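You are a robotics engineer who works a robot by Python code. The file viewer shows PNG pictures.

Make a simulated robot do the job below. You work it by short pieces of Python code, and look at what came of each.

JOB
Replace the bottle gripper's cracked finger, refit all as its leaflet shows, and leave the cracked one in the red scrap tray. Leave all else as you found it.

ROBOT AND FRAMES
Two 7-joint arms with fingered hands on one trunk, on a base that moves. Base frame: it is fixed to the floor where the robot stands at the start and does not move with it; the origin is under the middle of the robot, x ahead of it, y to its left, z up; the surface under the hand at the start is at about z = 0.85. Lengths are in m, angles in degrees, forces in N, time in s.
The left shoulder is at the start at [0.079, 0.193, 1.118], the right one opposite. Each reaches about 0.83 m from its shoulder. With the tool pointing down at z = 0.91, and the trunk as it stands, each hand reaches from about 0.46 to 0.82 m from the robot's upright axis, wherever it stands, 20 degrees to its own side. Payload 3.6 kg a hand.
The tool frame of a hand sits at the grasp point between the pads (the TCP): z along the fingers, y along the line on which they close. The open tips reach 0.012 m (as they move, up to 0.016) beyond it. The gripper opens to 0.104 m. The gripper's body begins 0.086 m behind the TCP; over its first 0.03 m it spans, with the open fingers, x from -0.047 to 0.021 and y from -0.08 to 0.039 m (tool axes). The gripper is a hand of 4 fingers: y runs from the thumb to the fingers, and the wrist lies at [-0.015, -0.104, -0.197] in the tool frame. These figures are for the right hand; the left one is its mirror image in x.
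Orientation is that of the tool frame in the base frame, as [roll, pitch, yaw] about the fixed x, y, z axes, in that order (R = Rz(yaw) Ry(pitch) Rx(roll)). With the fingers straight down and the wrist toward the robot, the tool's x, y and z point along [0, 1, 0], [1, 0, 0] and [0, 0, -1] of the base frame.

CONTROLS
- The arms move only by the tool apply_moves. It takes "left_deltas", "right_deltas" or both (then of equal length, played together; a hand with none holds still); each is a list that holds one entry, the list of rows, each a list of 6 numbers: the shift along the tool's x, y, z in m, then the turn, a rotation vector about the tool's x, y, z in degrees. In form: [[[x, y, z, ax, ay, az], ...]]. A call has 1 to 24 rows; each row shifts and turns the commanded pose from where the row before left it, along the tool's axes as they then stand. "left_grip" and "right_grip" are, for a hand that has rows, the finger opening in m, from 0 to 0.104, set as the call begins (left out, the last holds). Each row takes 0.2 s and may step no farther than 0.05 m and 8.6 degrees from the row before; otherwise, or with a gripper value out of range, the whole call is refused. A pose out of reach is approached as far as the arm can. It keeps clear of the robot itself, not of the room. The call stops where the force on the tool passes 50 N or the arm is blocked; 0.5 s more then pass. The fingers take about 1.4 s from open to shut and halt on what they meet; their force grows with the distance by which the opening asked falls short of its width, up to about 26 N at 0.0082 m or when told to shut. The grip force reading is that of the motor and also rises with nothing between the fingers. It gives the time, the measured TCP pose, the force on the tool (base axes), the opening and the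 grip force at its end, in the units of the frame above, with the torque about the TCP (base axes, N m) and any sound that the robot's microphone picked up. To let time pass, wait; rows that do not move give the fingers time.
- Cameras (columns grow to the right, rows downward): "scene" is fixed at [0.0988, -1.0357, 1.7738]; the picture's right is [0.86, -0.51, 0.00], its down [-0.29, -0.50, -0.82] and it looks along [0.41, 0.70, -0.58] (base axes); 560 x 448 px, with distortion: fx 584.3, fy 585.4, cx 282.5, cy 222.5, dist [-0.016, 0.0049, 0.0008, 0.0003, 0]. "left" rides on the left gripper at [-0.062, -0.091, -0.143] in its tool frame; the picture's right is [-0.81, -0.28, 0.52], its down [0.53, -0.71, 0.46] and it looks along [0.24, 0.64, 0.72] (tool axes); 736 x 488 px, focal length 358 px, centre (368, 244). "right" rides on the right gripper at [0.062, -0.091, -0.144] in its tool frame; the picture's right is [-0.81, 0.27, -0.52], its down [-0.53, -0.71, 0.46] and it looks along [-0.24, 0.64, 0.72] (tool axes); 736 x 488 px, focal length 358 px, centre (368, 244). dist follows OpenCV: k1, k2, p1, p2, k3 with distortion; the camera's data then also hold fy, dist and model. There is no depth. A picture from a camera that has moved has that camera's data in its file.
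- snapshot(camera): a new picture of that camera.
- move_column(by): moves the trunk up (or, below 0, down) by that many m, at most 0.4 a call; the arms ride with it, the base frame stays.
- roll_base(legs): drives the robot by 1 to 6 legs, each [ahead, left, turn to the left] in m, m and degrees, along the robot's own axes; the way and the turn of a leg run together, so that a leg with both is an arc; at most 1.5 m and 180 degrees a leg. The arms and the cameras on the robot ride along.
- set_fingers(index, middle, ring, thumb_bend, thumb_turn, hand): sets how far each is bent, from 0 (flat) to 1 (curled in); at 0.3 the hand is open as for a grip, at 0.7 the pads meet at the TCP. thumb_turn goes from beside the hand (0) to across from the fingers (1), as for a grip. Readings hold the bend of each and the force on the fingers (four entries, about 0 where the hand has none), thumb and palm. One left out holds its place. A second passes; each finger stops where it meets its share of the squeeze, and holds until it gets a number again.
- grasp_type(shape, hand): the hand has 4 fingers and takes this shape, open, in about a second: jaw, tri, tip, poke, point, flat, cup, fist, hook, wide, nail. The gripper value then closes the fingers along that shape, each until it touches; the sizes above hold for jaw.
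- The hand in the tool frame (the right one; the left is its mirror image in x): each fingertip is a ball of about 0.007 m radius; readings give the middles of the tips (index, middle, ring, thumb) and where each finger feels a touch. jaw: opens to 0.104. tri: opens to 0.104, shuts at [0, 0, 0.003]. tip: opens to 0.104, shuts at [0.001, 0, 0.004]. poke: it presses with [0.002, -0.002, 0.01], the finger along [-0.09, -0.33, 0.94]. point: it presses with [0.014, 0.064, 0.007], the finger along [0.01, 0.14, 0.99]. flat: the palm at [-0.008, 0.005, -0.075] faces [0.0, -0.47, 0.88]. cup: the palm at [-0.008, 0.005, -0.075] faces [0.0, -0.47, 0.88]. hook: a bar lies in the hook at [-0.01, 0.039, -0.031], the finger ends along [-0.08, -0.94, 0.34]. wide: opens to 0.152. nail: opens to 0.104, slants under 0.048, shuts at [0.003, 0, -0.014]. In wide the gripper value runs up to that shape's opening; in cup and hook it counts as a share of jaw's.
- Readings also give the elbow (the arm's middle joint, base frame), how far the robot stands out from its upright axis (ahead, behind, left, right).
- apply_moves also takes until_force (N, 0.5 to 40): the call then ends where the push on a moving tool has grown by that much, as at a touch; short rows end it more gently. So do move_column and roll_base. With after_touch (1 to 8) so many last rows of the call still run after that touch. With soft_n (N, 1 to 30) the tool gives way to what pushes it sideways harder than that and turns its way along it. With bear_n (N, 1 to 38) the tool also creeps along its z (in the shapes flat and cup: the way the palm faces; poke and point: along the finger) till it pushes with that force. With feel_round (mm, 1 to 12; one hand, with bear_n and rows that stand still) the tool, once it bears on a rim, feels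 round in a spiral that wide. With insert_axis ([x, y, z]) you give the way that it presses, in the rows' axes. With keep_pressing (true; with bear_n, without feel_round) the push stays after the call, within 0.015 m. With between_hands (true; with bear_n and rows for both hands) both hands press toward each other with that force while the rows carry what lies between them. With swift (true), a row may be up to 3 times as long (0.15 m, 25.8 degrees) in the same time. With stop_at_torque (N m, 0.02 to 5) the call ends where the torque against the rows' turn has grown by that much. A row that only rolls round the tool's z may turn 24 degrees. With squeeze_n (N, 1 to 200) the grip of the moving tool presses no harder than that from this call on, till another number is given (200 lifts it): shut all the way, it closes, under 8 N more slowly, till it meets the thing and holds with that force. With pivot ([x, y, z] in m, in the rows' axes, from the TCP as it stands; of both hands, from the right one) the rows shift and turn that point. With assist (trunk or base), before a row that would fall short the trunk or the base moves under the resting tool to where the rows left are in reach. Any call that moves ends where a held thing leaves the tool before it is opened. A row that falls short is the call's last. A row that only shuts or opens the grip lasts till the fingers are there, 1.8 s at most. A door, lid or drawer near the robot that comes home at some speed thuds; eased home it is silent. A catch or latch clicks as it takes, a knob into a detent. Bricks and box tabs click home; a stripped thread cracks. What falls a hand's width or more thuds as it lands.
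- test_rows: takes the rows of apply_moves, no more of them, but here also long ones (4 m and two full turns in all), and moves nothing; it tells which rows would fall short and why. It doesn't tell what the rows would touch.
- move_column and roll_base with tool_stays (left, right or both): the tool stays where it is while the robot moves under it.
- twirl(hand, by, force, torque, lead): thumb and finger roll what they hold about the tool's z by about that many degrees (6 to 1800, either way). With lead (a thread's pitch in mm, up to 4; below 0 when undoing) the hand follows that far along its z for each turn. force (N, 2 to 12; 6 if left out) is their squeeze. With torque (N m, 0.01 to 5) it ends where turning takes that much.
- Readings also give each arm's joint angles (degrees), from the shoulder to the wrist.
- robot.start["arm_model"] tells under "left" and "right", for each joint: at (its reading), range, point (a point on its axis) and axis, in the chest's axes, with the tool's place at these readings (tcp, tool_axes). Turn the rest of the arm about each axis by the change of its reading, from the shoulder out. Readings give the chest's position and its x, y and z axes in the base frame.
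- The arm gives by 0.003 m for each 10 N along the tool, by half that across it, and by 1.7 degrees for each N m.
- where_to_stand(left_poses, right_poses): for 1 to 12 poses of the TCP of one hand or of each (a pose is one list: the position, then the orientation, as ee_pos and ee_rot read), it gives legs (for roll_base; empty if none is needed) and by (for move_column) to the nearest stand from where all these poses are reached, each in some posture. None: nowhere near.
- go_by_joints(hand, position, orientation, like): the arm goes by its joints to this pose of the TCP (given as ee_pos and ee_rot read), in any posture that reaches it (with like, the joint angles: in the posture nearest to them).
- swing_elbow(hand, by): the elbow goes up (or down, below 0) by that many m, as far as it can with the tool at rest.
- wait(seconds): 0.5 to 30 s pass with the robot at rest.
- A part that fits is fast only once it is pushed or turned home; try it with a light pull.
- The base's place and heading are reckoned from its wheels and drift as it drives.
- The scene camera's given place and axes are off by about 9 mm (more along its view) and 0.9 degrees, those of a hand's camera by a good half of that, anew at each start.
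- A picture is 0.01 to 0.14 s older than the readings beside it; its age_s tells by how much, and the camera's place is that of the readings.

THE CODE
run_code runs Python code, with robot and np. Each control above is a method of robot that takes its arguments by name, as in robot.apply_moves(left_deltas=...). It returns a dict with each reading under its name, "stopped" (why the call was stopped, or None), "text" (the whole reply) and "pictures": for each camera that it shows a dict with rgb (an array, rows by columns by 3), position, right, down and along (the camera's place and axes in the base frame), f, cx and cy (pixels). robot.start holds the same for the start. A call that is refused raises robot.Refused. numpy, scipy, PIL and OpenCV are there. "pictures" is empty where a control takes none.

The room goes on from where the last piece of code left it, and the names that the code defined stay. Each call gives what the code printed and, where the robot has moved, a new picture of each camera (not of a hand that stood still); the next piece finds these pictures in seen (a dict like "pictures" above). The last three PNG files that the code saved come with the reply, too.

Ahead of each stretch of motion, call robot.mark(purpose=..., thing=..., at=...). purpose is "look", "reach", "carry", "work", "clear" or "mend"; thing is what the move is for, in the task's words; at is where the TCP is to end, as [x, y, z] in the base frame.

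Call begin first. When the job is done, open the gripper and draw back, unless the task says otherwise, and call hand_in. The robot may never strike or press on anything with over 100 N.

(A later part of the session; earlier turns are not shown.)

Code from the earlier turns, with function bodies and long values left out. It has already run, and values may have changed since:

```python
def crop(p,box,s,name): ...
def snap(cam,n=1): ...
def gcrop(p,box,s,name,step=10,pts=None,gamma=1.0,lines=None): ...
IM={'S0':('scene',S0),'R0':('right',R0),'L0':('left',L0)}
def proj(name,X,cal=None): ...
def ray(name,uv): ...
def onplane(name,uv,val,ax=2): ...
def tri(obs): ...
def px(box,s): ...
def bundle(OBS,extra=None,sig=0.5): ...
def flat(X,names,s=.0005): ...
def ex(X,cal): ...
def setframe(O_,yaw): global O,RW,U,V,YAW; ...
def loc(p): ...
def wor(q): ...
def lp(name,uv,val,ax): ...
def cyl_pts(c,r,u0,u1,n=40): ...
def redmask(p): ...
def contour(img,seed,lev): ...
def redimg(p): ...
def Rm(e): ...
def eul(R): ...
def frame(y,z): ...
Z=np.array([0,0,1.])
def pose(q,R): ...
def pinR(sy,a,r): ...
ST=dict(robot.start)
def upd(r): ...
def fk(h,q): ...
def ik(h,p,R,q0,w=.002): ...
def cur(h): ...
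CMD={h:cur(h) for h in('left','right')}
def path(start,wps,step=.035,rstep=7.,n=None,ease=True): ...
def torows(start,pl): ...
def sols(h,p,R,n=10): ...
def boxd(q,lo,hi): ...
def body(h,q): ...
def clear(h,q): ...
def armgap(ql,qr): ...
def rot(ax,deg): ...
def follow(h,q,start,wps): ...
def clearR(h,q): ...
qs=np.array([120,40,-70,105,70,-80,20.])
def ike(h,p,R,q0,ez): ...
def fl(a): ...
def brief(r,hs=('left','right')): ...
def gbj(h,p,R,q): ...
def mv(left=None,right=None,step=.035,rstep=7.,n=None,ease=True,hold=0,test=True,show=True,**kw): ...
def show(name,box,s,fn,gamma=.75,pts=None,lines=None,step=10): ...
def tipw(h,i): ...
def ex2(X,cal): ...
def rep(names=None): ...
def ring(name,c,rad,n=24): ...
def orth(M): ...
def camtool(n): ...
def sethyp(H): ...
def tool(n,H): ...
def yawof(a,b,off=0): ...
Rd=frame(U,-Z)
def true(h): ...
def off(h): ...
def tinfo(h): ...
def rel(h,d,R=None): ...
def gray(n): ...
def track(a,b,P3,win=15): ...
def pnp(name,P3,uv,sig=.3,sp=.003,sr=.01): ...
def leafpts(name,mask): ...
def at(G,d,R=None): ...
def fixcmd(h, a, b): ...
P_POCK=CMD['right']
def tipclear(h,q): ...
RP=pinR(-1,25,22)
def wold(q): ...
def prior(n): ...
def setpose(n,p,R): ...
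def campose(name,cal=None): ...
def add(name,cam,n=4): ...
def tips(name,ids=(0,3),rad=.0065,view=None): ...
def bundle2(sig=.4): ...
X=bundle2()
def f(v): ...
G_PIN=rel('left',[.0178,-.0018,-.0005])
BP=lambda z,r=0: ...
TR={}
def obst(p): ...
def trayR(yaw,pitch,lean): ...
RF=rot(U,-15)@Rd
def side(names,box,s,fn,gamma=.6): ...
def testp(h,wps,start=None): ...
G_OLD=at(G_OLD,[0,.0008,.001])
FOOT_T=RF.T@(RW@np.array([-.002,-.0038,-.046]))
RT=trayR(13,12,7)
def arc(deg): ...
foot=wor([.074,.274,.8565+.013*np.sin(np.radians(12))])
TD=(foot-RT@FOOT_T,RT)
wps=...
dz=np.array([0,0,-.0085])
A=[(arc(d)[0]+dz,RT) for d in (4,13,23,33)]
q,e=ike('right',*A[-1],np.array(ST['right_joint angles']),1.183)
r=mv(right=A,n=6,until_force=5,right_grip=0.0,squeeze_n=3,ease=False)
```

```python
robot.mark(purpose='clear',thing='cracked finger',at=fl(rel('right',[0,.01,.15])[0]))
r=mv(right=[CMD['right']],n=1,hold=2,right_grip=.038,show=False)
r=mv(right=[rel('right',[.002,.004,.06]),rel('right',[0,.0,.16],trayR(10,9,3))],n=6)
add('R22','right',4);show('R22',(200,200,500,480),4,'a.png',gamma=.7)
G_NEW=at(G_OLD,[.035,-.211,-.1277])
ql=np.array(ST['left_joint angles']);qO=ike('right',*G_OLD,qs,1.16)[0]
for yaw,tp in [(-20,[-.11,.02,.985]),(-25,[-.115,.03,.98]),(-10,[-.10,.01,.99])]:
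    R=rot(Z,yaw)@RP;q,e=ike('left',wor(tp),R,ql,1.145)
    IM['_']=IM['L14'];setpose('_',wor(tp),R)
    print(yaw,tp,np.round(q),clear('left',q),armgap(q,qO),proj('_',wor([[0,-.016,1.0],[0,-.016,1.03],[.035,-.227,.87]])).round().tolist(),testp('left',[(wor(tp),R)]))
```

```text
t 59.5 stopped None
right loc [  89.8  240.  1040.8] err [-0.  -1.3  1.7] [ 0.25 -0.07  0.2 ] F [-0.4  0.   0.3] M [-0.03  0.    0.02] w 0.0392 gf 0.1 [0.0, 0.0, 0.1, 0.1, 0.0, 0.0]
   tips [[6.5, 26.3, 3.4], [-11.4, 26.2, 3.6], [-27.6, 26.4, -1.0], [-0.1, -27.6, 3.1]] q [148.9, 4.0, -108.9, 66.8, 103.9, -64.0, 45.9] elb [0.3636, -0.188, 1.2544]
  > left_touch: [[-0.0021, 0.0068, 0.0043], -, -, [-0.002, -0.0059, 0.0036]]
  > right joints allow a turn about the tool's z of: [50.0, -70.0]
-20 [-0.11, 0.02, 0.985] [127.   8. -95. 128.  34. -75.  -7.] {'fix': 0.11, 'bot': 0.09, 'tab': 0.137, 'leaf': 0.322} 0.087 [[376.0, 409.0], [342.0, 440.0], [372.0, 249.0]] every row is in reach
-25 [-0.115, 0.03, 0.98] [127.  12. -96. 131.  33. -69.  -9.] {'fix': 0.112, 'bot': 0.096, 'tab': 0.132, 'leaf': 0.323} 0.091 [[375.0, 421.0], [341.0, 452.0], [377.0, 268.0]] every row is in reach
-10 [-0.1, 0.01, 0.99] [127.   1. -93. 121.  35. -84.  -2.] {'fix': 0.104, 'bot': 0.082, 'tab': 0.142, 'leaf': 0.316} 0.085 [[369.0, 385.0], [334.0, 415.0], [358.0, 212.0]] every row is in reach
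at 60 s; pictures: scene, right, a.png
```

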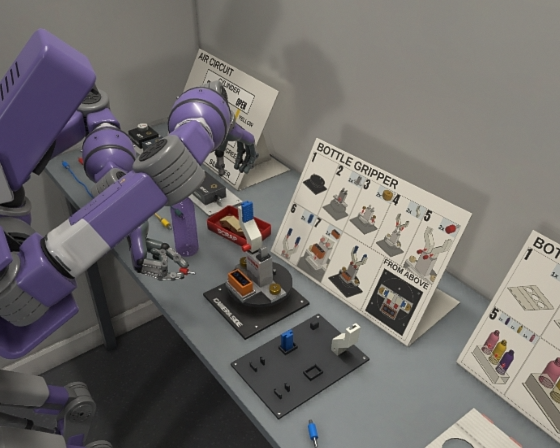

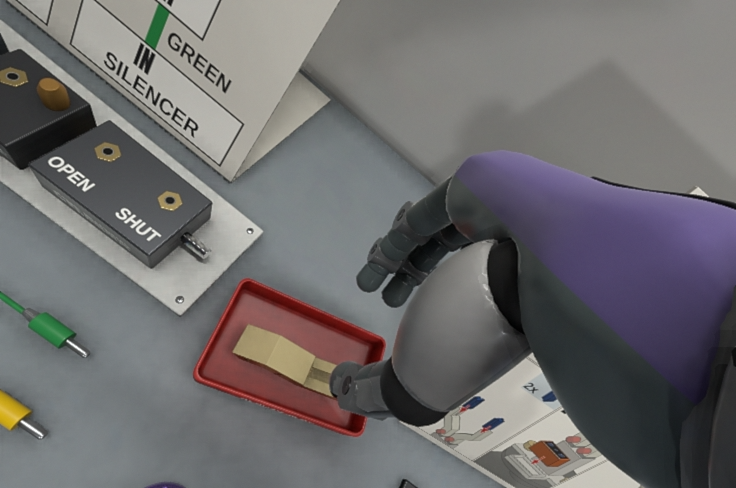

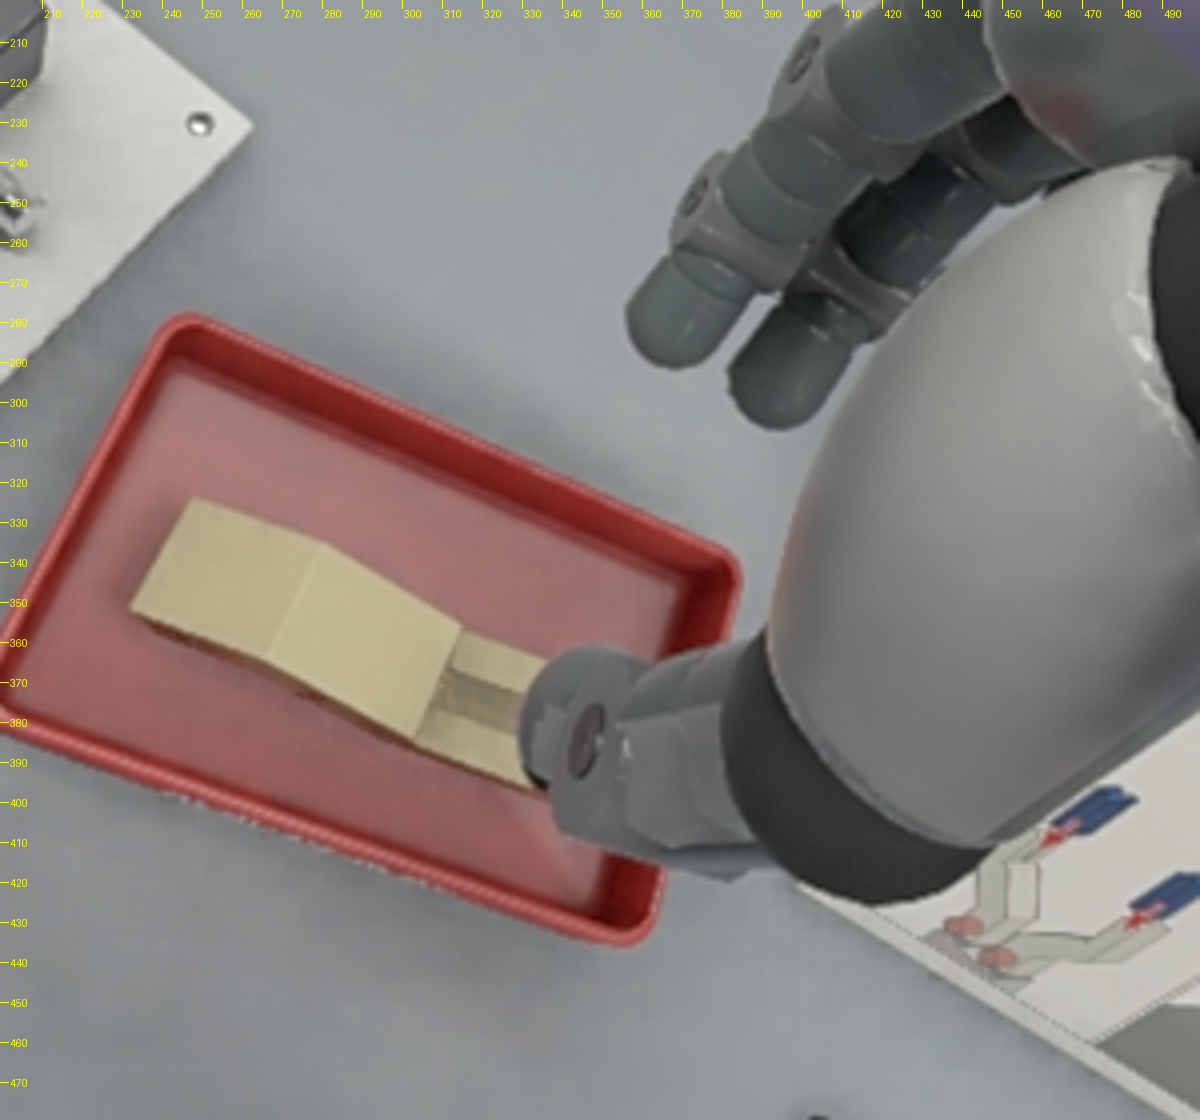

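```python
WATCH=(wor([-.105,.01,1.0]),rot(Z,-10)@pinR(-1,13,22))
q,e=ike('left',*WATCH,ql,1.135);setpose('_',*WATCH)
print(np.round(q),clear('left',q),armgap(q,qO),proj('_',wor([[0,-.016,1.0],[0,-.016,1.03],[.035,-.227,.87]])).round().tolist())
wr=[(wor([.08,.17,1.11]),trayR(8,7,0)),(wor([.05,.02,1.135]),trayR(4,3,-7)),(wor([.04,-.15,1.08]),RF),at(G_NEW,[0,-.003,.095]),at(G_NEW,[0,0,.035])]
plr=path(CMD['right'],wr,step=.04);N=len(plr);print(N)
pll=[CMD['left']]*(N-10)+path(CMD['left'],[WATCH],n=10)
rows=dict(left_deltas=[torows(CMD['left'],pll)],right_deltas=[torows(CMD['right'],plr)])
t=robot.test_rows(**rows)['text'];print(t[:300])
if 'fall short' not in t:
    robot.mark(purpose='reach',thing='new finger',at=fl(G_NEW[0]))
    r=upd(robot.apply_moves(**rows,right_grip=.046));CMD['left']=WATCH;CMD['right']=plr[-1];brief(r)
    add('R23','right',4);add('L23','left',4)
    show('R23',(230,240,430,420),6,'a.png',gamma=.8,pts=[X['nfKnee'],X['nfBotNO'],X['nfHole'],X['nfTopNI']])
```

```text
[126.   1. -97. 127.  22. -87.  -3.] {'fix': 0.111, 'bot': 0.076, 'tab': 0.137, 'leaf': 0.324} 0.104 [[411.0, 368.0], [381.0, 398.0], [390.0, 196.0]]
19
every row is in reach
left fingertips at the last pose, as now bent (base frame): [[0.438, -0.174, 0.994], [0.38, -0.168, 1.021], [0.376, -0.172, 1.038], [0.439, -0.153, 1.004]]
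right fingertips at the last pose, as now bent (base frame): [[0.628, -0.381, 0.931], [0.631, -0.397, 0.936], [0.632, -0.4
t 63.8 stopped None
left loc [-104.3   10.1  999.3] err [ 0.7  0.1 -0.7] [ 0.07  0.12 -0.18] F [0.  0.1 0.2] M [ 0.03 -0.01  0.03] w 0.0089 gf 8.7 [7.2, 0.0, 0.0, 0.0, 7.3, 0.0]
   tips [[-1.1, 10.8, 3.7], [9.1, -2.6, -58.9], [25.1, -4.2, -66.0], [-0.4, -10.8, 2.9]] q [117.5, 2.0, -92.7, 126.3, 18.3, -89.1, -11.3] elb [0.3907, 0.1748, 1.0947]
right loc [  33.3 -232.7  936.8] err [-1.7  0.5  0.5] [-0.   -0.1  -0.04] F [-0.   0.6  0.3] M [ 0.01  0.01 -0.02] w 0.0442 gf 0.0 [0.0, 0.1, 0.0, 0.0, 0.0, 0.1]
   tips [[5.5, 29.6, 4.0], [-11.6, 30.1, 4.5], [-28.0, 30.1, -0.3], [-0.2, -30.7, 3.0]] q [134.1, 67.1, -104.3, 94.7, 66.2, -57.5, 24.2] elb [0.2242, -0.4679, 1.1459]
  > left_touch: [[-0.0021, 0.0071, 0.0039], -, -, [-0.002, -0.0063, 0.0039]]
  > left joints allow a turn about the tool's z of: [80.0, -160.0]
  > right joints allow a turn about the tool's z of: [150.0, -90.0]
at 64 s; pictures: scene, right, left, a.png
```

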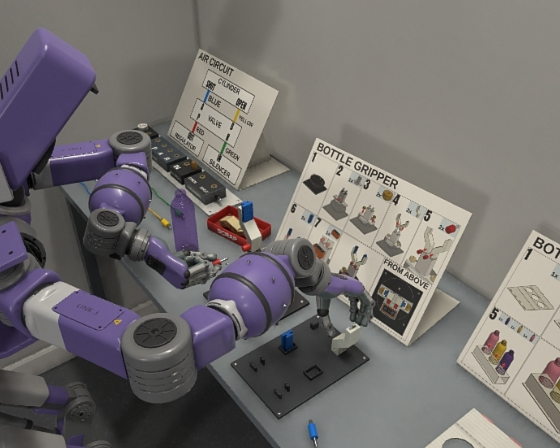

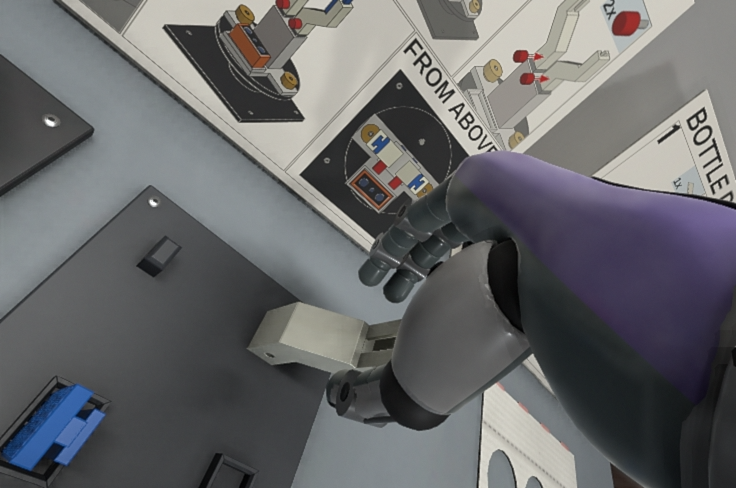

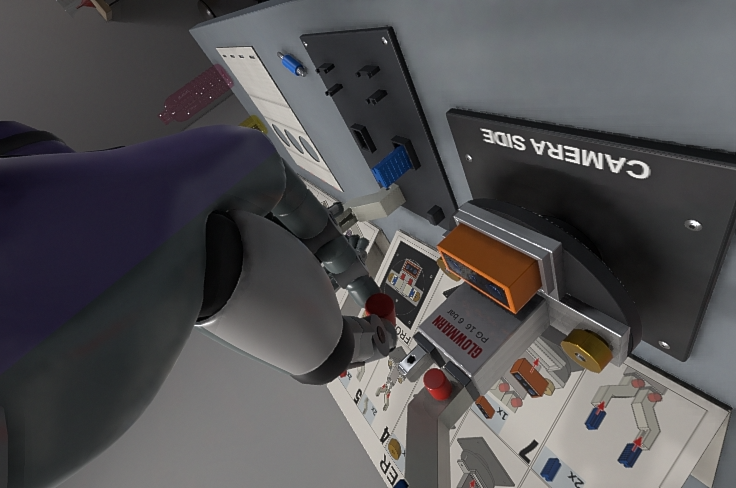

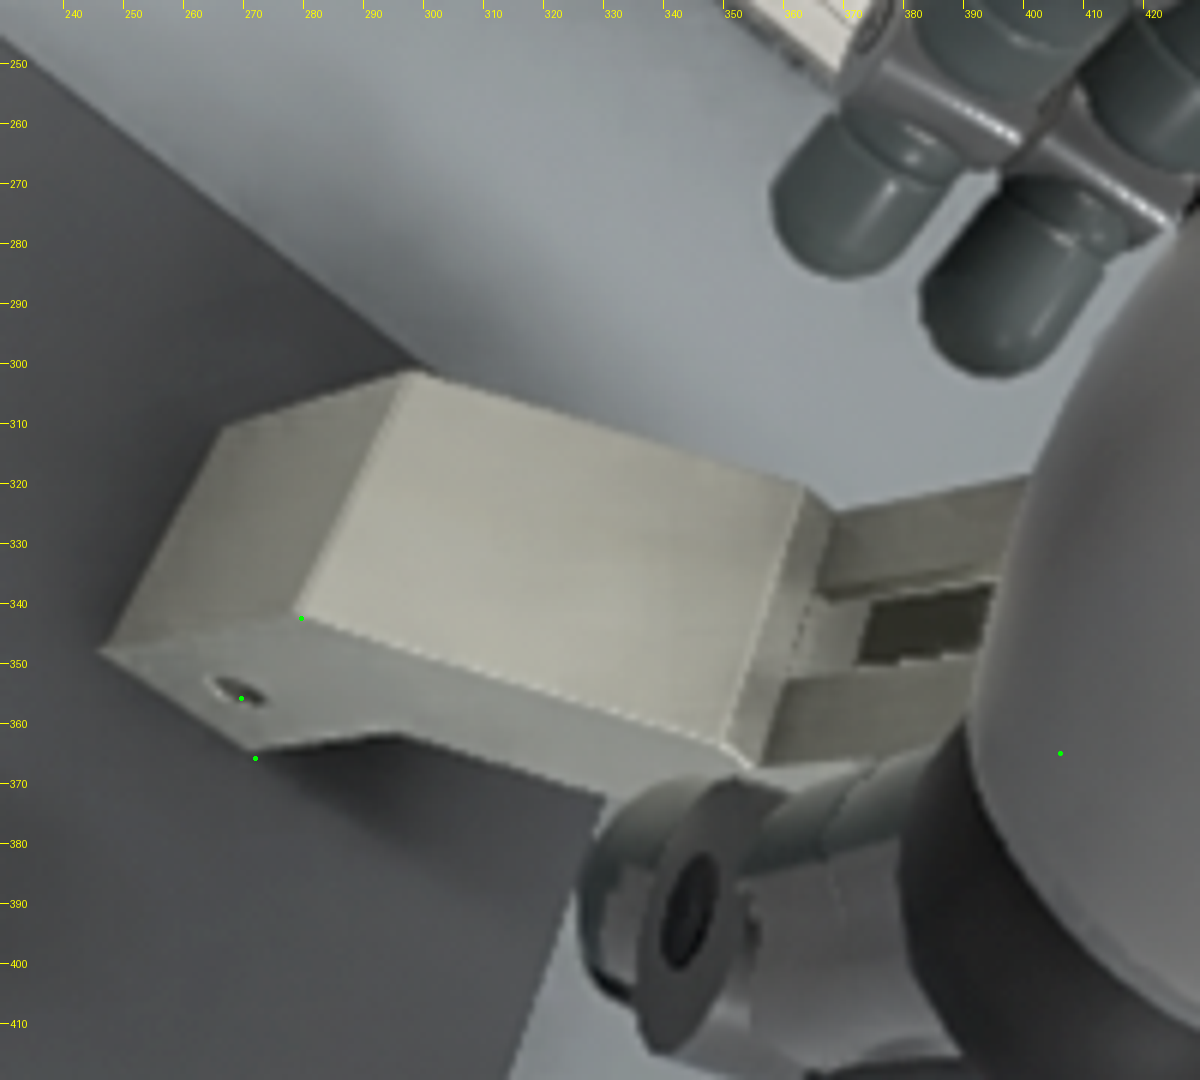

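```python
print(clear('left',np.array(ST['left_joint angles'])))
G_NEW=at(G_NEW,[.0005,0,0])
r=mv(right=[G_NEW],n=3,hold=0,show=False)
r=mv(right=[G_NEW],n=1,hold=5,right_grip=0.0,squeeze_n=14)
add('R24','right',4)
robot.mark(purpose='carry',thing='new finger',at=fl(G_OLD[0]))
r=mv(right=[at(G_NEW,[0,0,.024])],n=4,until_force=10)
if r['stopped']: fixcmd('right',G_NEW,CMD['right'])
add('R25','right',4)
side(['R18','R25'],(265,275,405,385),5.6,'a.png',gamma=.7)
```

```text
{'fix': 0.109, 'bot': 0.058, 'tab': 0.136, 'leaf': 0.322}
t 67.2 stopped None
right loc [  33.9 -232.5  901.8] err [-1.6  0.7  0.5] [ 0.1  -0.39  0.04] F [3.7 0.1 0.2] M [ 0.03 -0.04  0.05] w 0.0206 gf 13.5 [9.4, 2.9, 2.7, 0.1, 11.4, 0.0]
   tips [[5.9, 16.8, 4.9], [-11.3, 17.2, 4.1], [-28.3, 15.2, -0.3], [-0.5, -18.6, 1.9]] q [129.7, 67.1, -104.9, 94.5, 62.7, -53.4, 26.8] elb [0.2265, -0.4712, 1.1348]
  > left_touch: [[-0.0015, 0.0063, 0.0037], -, -, [-0.0028, -0.006, 0.0049]]
  > right_touch: [[0.0062, 0.0118, 0.0049], [-0.0112, 0.012, 0.0047], [-0.0272, 0.0114, 0.0009], [0.0, -0.0133, 0.0016]]
  > right joints allow a turn about the tool's z of: [150.0, -90.0]
t 68.6 stopped None
right loc [  35.8 -233.9  926.8] err [ 0.3 -0.7  1.5] [ 0.1  -0.19 -0.01] F [ 0.4 -0.5  0.4] M [0.01 0.03 0.  ] w 0.0202 gf 13.5 [8.8, 2.5, 1.9, 0.0, 13.5, 0.1]
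   tips [[5.9, 16.8, 4.9], [-11.3, 17.2, 4.1], [-28.3, 15.2, -0.3], [1.3, -18.6, 3.6]] q [131.7, 67.1, -103.1, 94.6, 64.9, -56.6, 24.8] elb [0.2235, -0.4692, 1.1404]
  > left_touch: [[-0.0018, 0.0072, 0.0039], -, -, [-0.0029, -0.006, 0.004]]
  > right_touch: [[0.0056, 0.0114, 0.0054], [-0.0118, 0.011, 0.0043], [-0.0271, 0.0109, 0.0002], [0.0003, -0.0132, 0.0023]]
  > right joints allow a turn about the tool's z of: [150.0, -90.0]
at 69 s; pictures: scene, right, a.png
```

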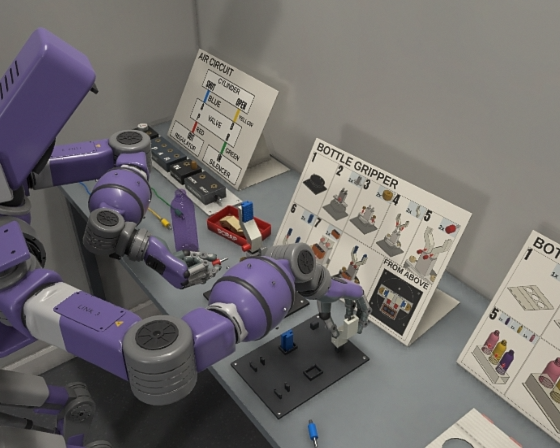

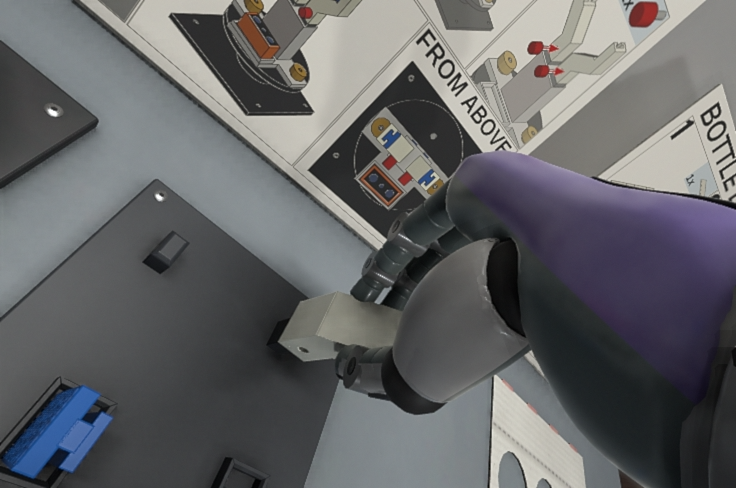

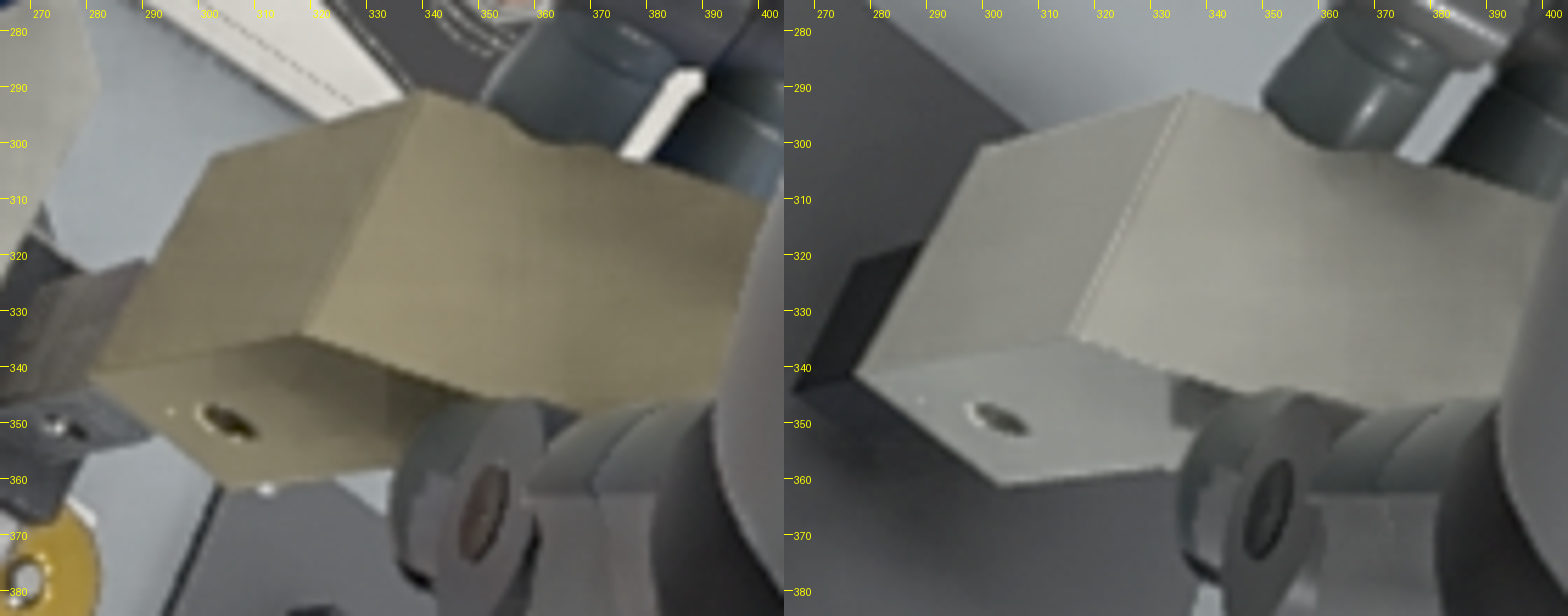

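```python
r=mv(right=[at(G_NEW,[0,.008,.08]),at(G_OLD,[.018,-.11,.028]),at(G_OLD,[.003,-.025,.045]),at(G_OLD,[0,-.001,.029])],step=.03,hold=2)
add('R26','right',4);add('L26','left',6);add('S26','scene',6)
show('R26',(240,280,360,390),10,'a.png',gamma=.7)
show('L26',(360,320,470,430),11,'b.png',gamma=.7)
show('S26',(235,200,290,275),14,'c.png',gamma=.7)
```

```text
t 71.4 stopped None
right loc [  -0.3  -22.5 1058.9] err [-0.3  0.7  0.9] [ 0.1  -0.19 -0.11] F [ 0.7  0.3 -0.2] M [-0.   -0.04  0.  ] w 0.0187 gf 14.1 [8.4, 2.4, 1.8, 0.0, 12.7, 0.0]
   tips [[5.9, 15.6, 5.1], [-11.3, 16.4, 2.9], [-26.9, 15.8, -0.7], [0.9, -19.6, 2.9]] q [148.6, 48.3, -97.9, 112.8, 72.8, -84.8, 52.5] elb [0.2847, -0.4068, 1.2193]
  > left_touch: [[-0.002, 0.007, 0.0043], -, -, [-0.0022, -0.0057, 0.0041]]
  > right_touch: [[0.0062, 0.0125, 0.0046], [-0.0111, 0.0104, 0.0036], [-0.0272, 0.0109, -0.0004], [0.0005, -0.0146, 0.0027]]
  > right joints allow a turn about the tool's z of: [140.0, -140.0]
at 71 s; pictures: scene, right, a.png, b.png, c.png
```

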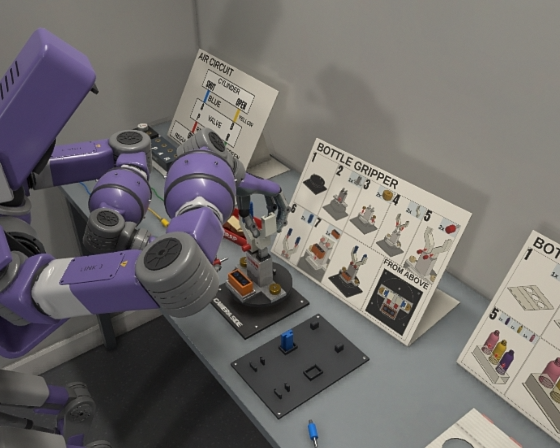

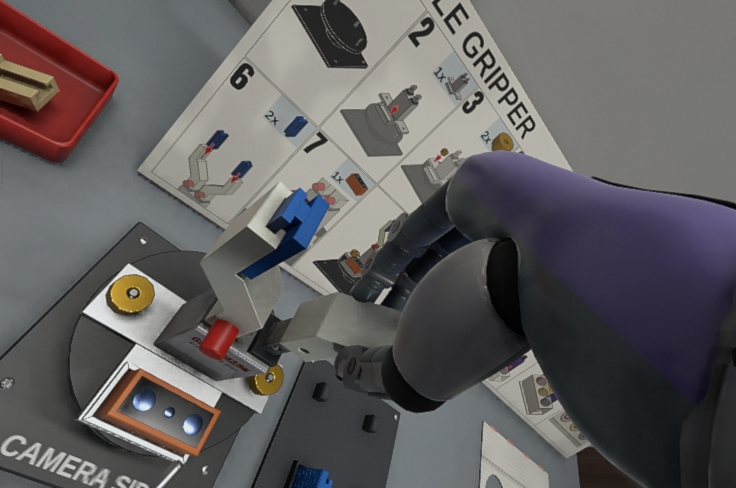

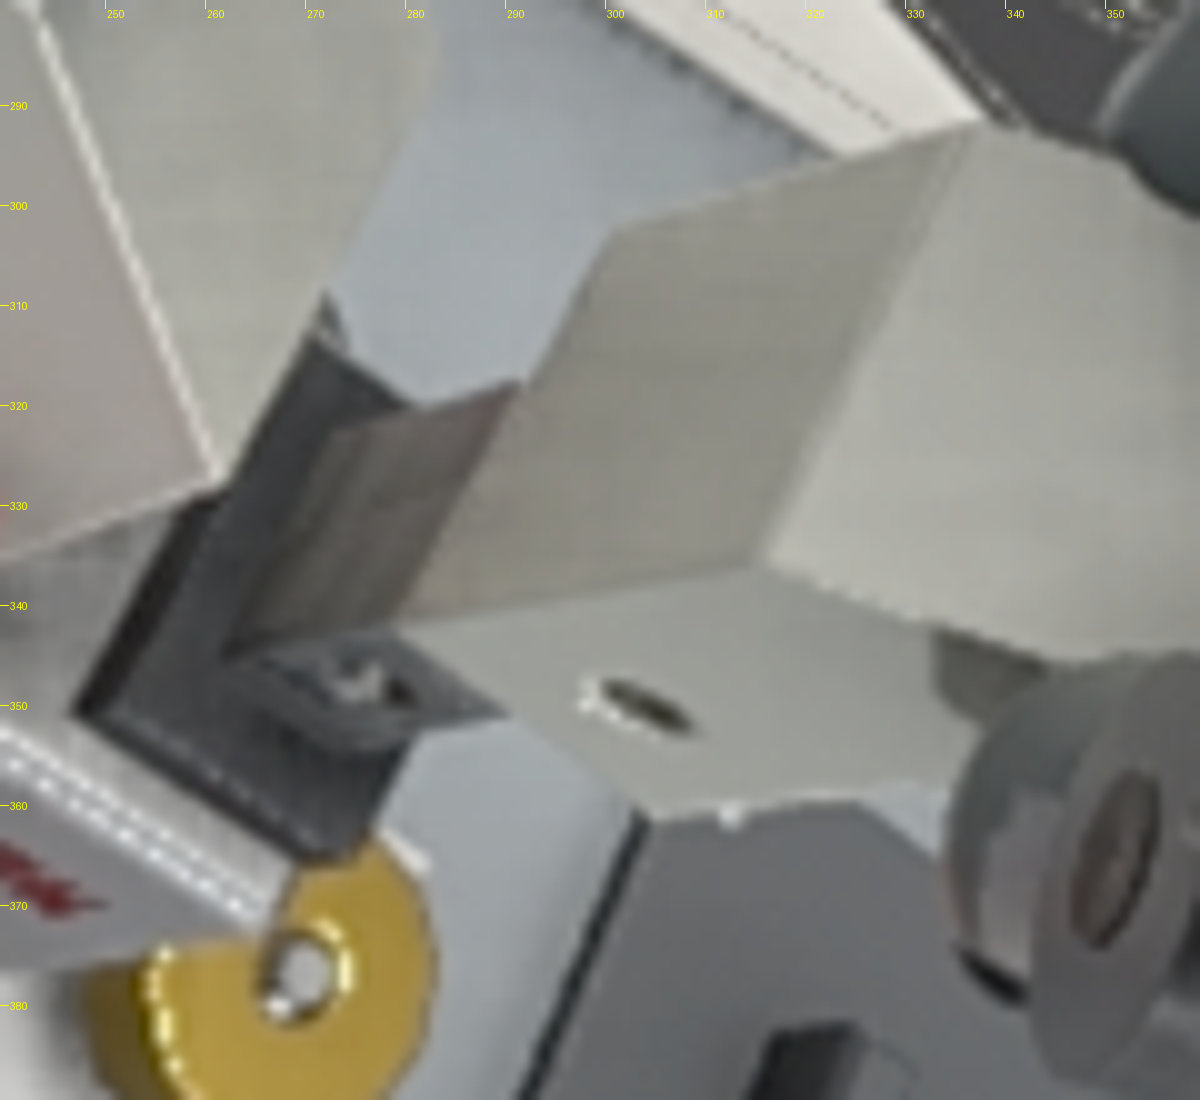

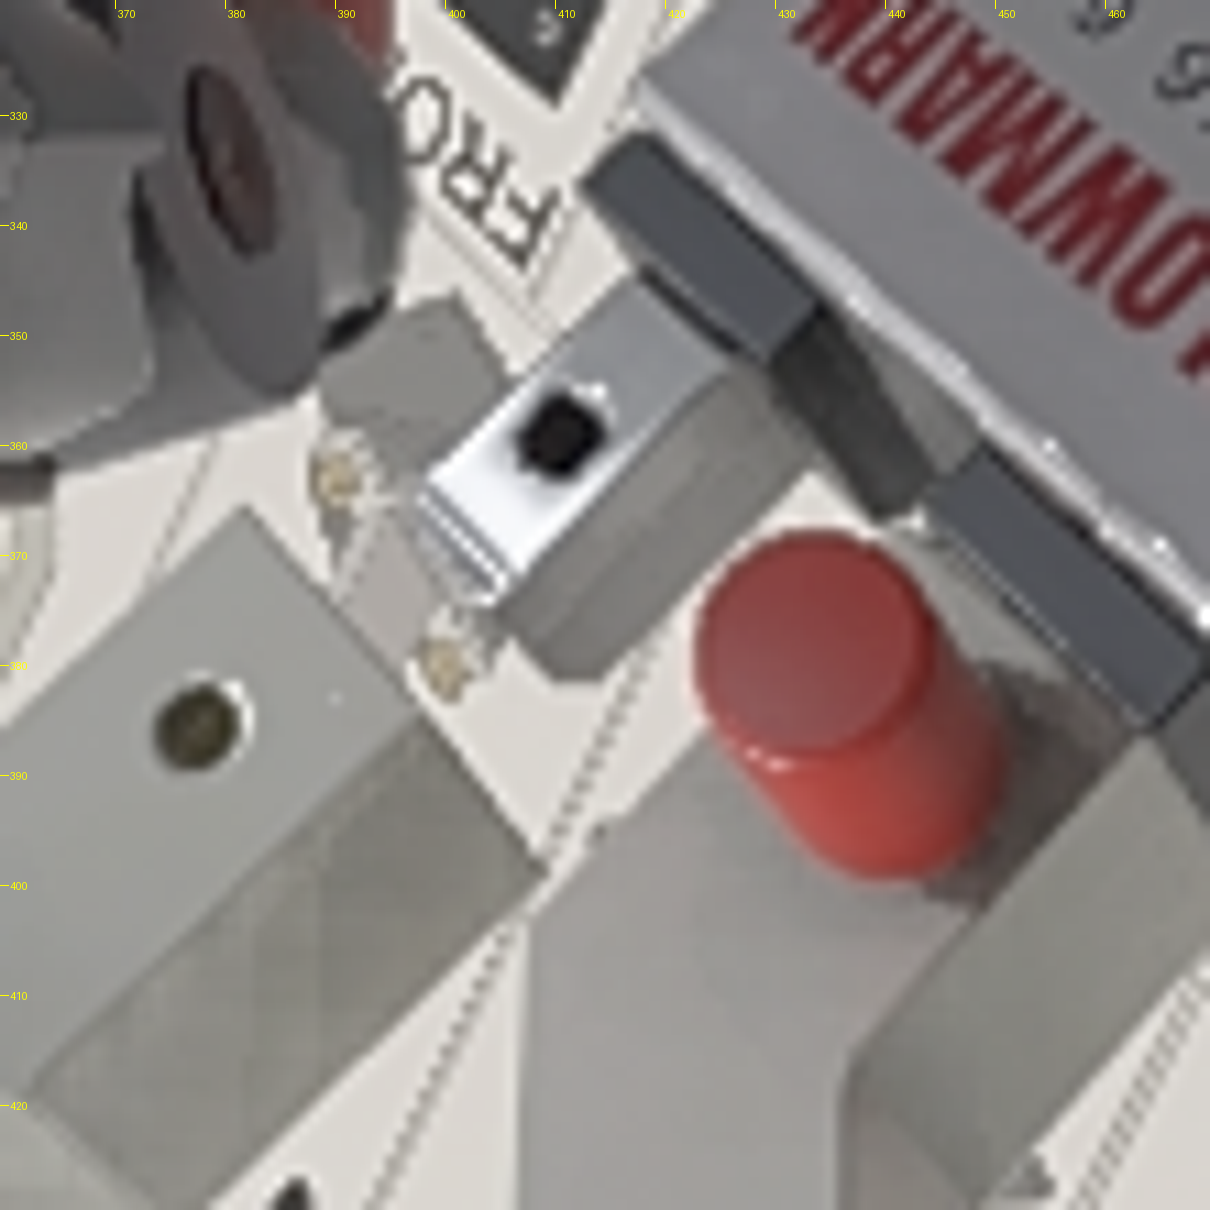

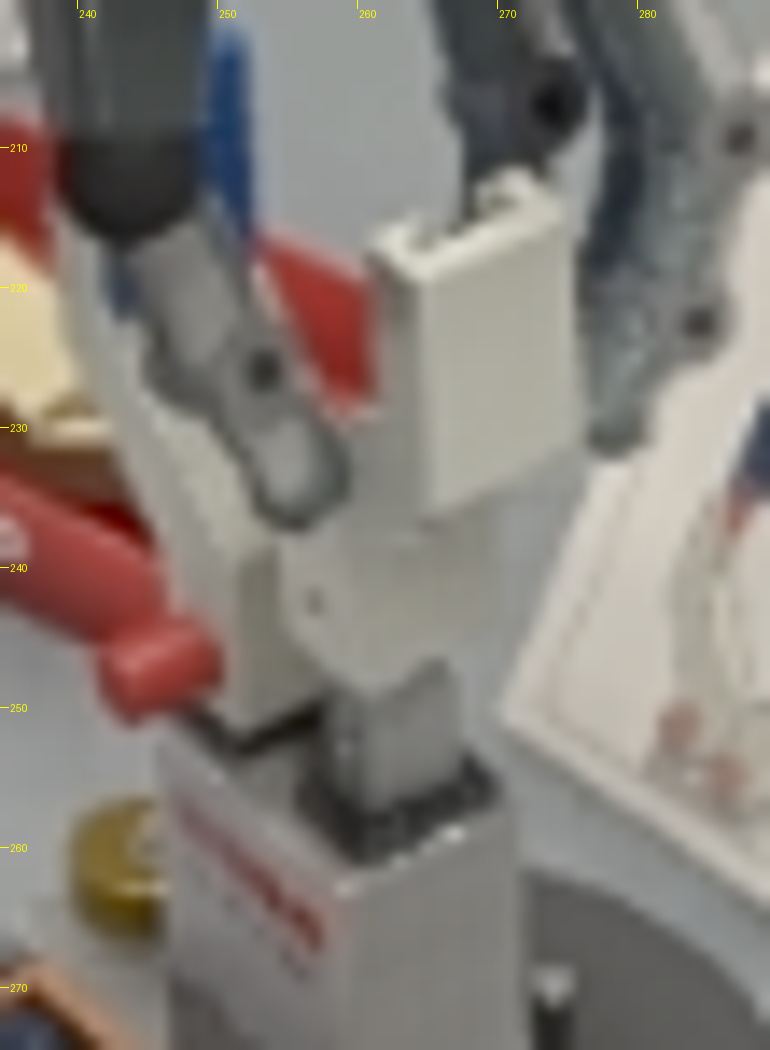

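```python
A=px((240,280),10);B=px((360,320),11)
ob=dict(fNI=(A(392,627),B(421,713)),fNO=(A(652,823),B(245,504)),fFI=(A(612,232),B(551,876)),fHole=(A(640,706),B(203,723)),fKnee=(A(762,565),B(28,1096)),
 jNI=(A(98,706),B(765,366)),jNO=(A(330,868),B(578,182)),jFI=(A(312,338),B(878,524)),pHole=(A(375,690),B(560,436)),pNIb=(A(222,660),B(732,366)),pFIt=(A(520,378),B(598,681)))
Q={}
for n,(a,b) in ob.items():
    Q[n]=tri({'R26':a,'L26':b});print(n,(loc(Q[n])*1000).round(2),(proj('R26',Q[n])-a).round(1),(proj('L26',Q[n])-b).round(1))
```

```text
fNI [ -13.18   -6.51 1013.75] [0.4 0.7] [0.5 0.4]
fNO [ -13.8   -25.37 1013.62] [0.2 0.3] [0.2 0.1]
fFI [  12.37   -7.17 1014.96] [0.1 0.2] [0.1 0.1]
fHole [ -13.75  -16.06 1024.06] [0.5 0.8] [0.5 0.4]
fKnee [ -14.49   -6.61 1045.19] [0.1 0.2] [0.2 0.1]
jNI [-13.9   -6.17 984.52] [0.4 0.6] [0.5 0.4]
jNO [-14.48 -24.14 984.25] [0.5 0.9] [0.7 0.5]
jFI [ 11.86  -7.32 984.17] [0.5 0.7] [0.6 0.5]
pHole [ -9.05 -15.71 996.13] [0.3 0.5] [0.4 0.3]
pNIb [ -8.13 -11.22 985.34] [0.3 0.5] [0.4 0.3]
pFIt [   7.32  -11.28 1004.46] [0.3 0.5] [0.4 0.3]
at 71 s; pictures: none, as the robot has not moved
```

```python
fc=(Q['fNO']+Q['fFI'])/2
dR=rot(V,2.2)
p0,R0_=CMD['right']
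AL=(fc+dR@(p0-fc)+RW@np.array([0,.0005,0]),dR@R0_)
robot.mark(purpose='work',thing='new finger',at=fl(at(AL,[0,0,-.03])[0]))
r=mv(right=[at(AL,[0,0,-.005]),at(AL,[0,0,-.0325])],n=7,ease=False,until_force=7)
if r['stopped']: fixcmd('right',AL,CMD['right'])
print('down',(AL[0]-CMD['right'][0])[2],(AL[0]-cur('right')[0])[2])
add('R27','right',4);add('L27','left',6)
show('R27',(250,280,370,390),10,'a.png',gamma=.7)
show('L27',(360,320,470,430),11,'b.png',gamma=.7)
```

```text
t 73.4 stopped None
right loc [   1.   -22.3 1029. ] err [-0.6  0.4  3.6] [-0.11 -0.27 -0.08] F [1.1 0.4 5.6] M [0.03 0.02 0.02] w 0.0192 gf 14.4 [9.4, 3.4, 1.7, 0.1, 13.6, 0.0]
   tips [[5.9, 15.6, 5.1], [-10.7, 17.3, 2.5], [-26.9, 15.8, -0.7], [0.0, -19.1, 3.1]] q [145.2, 47.9, -98.8, 112.5, 71.2, -83.8, 53.0] elb [0.2899, -0.4054, 1.2083]
  > left_touch: [[-0.0019, 0.0065, 0.0046], -, -, [-0.002, -0.006, 0.004]]
  > right_touch: [[0.0065, 0.0118, 0.0047], [-0.0115, 0.0109, 0.0038], [-0.0269, 0.0108, 0.0002], [0.0004, -0.0143, 0.0029]]
  > right joints allow a turn about the tool's z of: [140.0, -140.0]
down 0.03250000000000064 0.02894035688668395
at 73 s; pictures: scene, right, a.png, b.png
```

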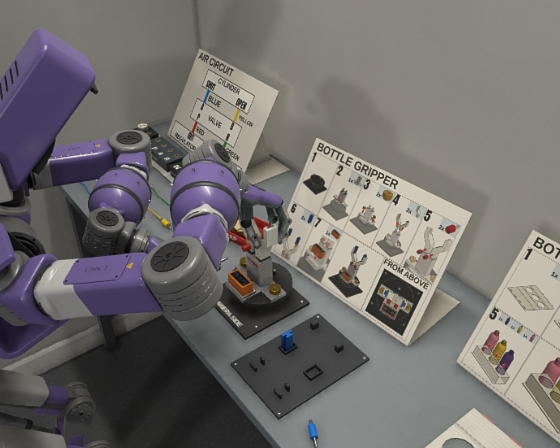

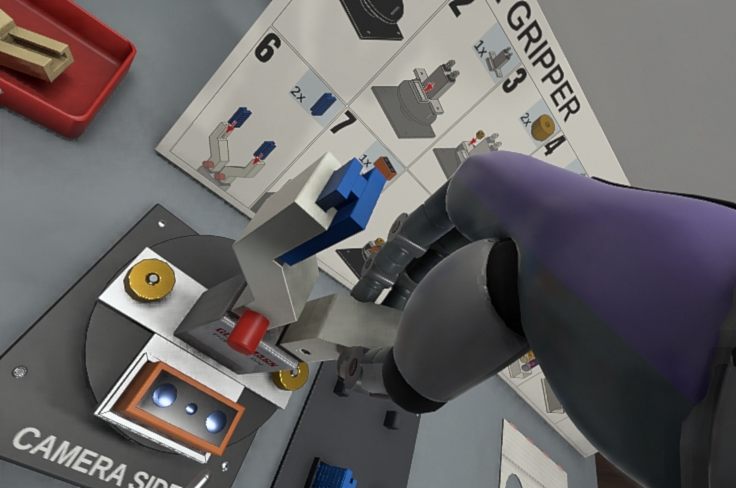

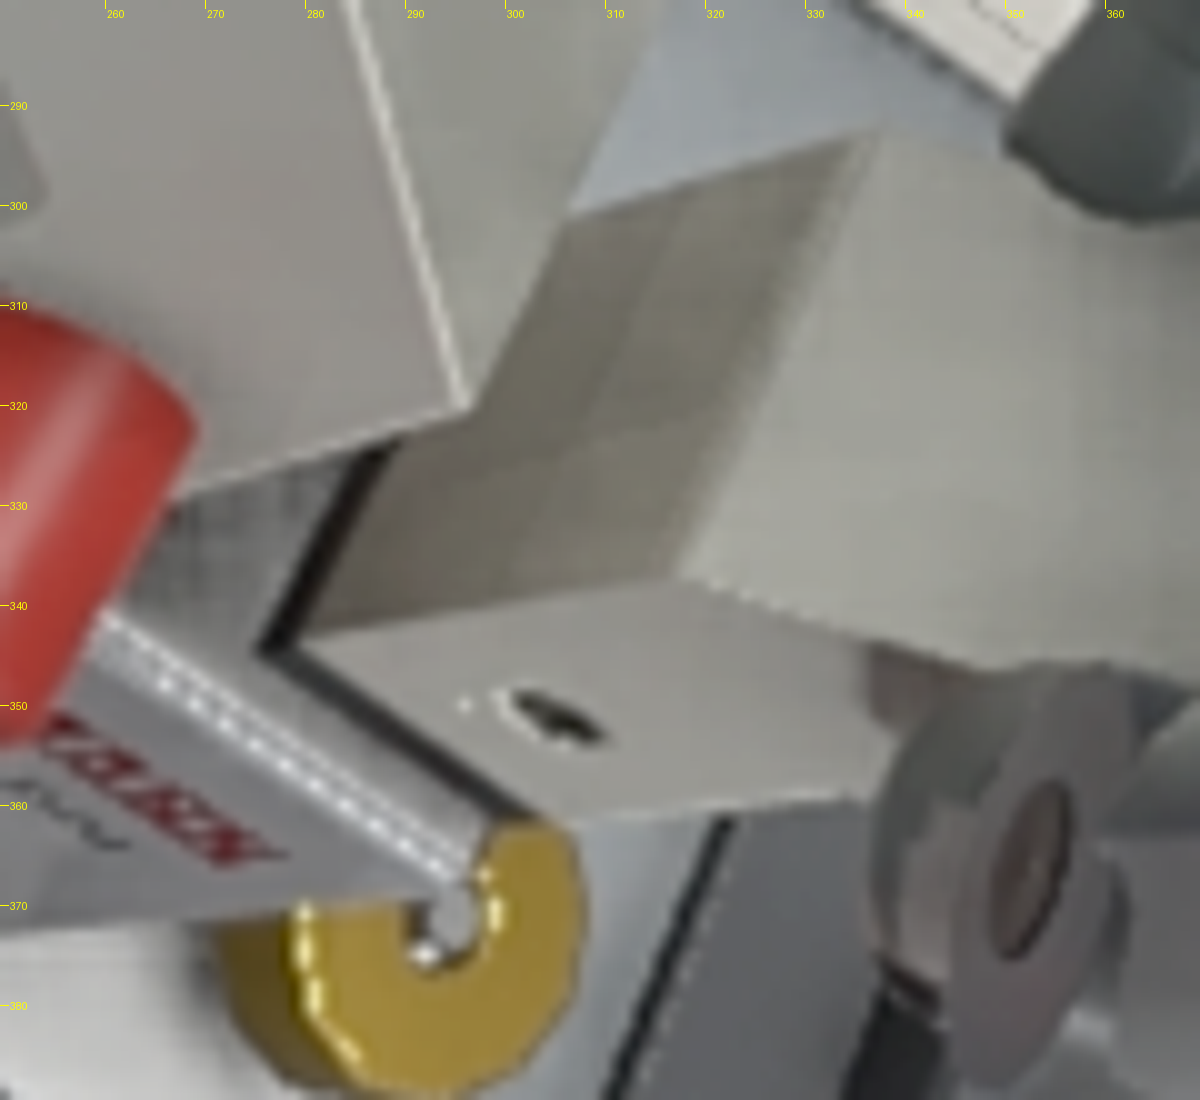

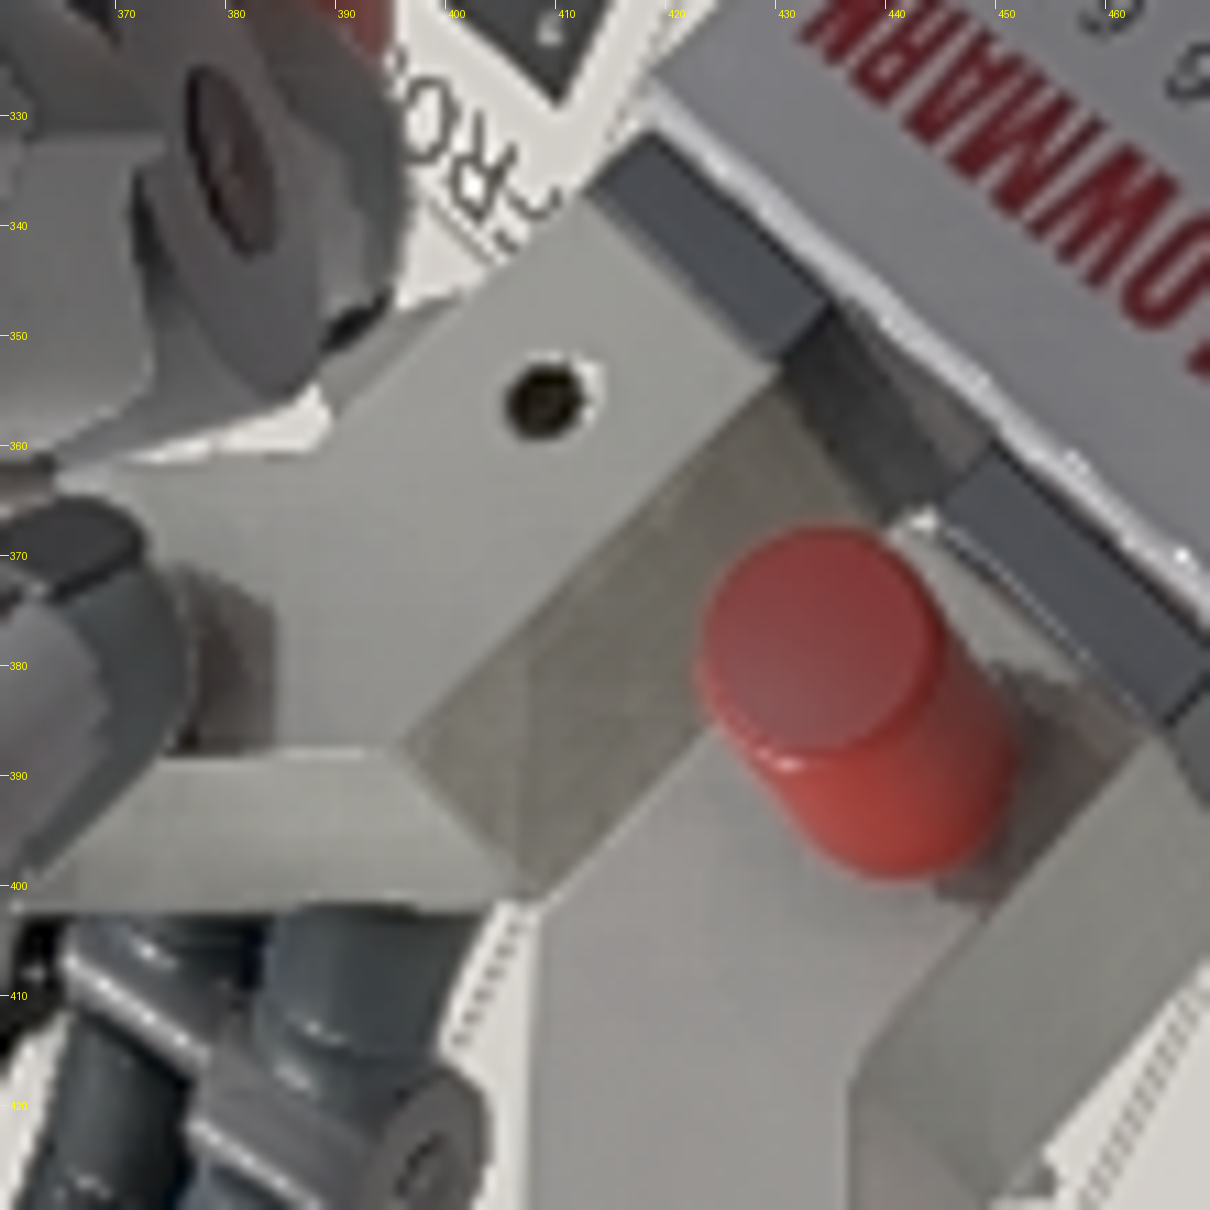

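```python
SEAT=CMD['right']
robot.mark(purpose='clear',thing='new finger',at=fl(at(SEAT,[0,-.003,.08])[0]))
r=mv(right=[at(SEAT,[0,0,.002])],n=1,hold=2,right_grip=.044,show=False)
r=mv(right=[at(SEAT,[0,0,.04]),at(SEAT,[0,-.004,.082])],n=4,show=False)
VIEW=at(P_POCK,[0,0,.11])
plr=path(CMD['right'],[(wor([-.012,-.07,1.11]),rot(U,-9)@Rd),(wor([-.036,-.14,1.06]),rot(U,-2)@Rd),VIEW],step=.03)
PP=at(G_PIN,[-.034,0,0.0005])
pll=[CMD['left']]*3+path(CMD['left'],[PP],n=len(plr)-1);plr=plr+[plr[-1]]*(len(pll)-len(plr)+1);pll=pll+[PP]
rows=dict(left_deltas=[torows(CMD['left'],pll)],right_deltas=[torows(CMD['right'],plr)])
t=robot.test_rows(**rows)['text'];print(t[:60],len(pll))
if 'fall short' not in t:
    robot.mark(purpose='carry',thing='pin',at=fl(PP[0]))
    r=upd(robot.apply_moves(**rows));CMD['left']=PP;CMD['right']=VIEW;brief(r)
    print(clear('left',np.array(ST['left_joint angles'])))
    add('R28','right',6);add('L28','left',6)
    show('R28',(10,90,170,220),7.5,'a.png',gamma=.7);show('L28',(340,280,440,390),10,'b.png',gamma=.7)
```

```text
every row is in reach
left fingertips at the last pose, as n 11
t 78.3 stopped None
left loc [-60.  -19.8 997.2] err [-0.6 -1.1 -0.6] [-0.13  0.2  -0.24] F [ 1.  -0.2 -0.6] M [ 0.03  0.01 -0.02] w 0.0101 gf 4.3 [2.7, 0.1, 0.1, 0.0, 2.7, 0.0]
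   tips [[-0.8, 12.6, 4.0], [9.2, -2.9, -56.0], [24.4, -4.6, -63.7], [0.2, -11.8, 2.7]] q [120.6, -6.2, -87.8, 105.8, 32.4, -89.4, -7.4] elb [0.387, 0.1304, 1.1169]
right loc [ -43.9 -156.3 1004.8] err [0.1 0.4 0.1] [-0.2  -0.2  -0.07] F [ 0.8 -0.1  0.7] M [ 0.03 -0.   -0.01] w 0.0438 gf 0.1 [0.1, 0.1, 0.0, 0.0, 0.0, 0.1]
   tips [[5.5, 28.4, 4.1], [-10.6, 28.4, 4.0], [-27.1, 29.2, 0.2], [-0.2, -29.8, 2.8]] q [138.3, 78.2, -93.2, 113.5, 80.0, -68.4, 31.1] elb [0.1685, -0.491, 1.1441]
  > left_touch: [[-0.0022, 0.0063, 0.0037], -, -, [-0.0016, -0.006, 0.004]]
  > left joints allow a turn about the tool's z of: [60.0, -110.0]
  > right joints allow a turn about the tool's z of: [160.0, -170.0]
{'fix': 0.073, 'bot': 0.053, 'tab': 0.15, 'leaf': 0.285}
at 78 s; pictures: scene, right, left, a.png, b.png
```

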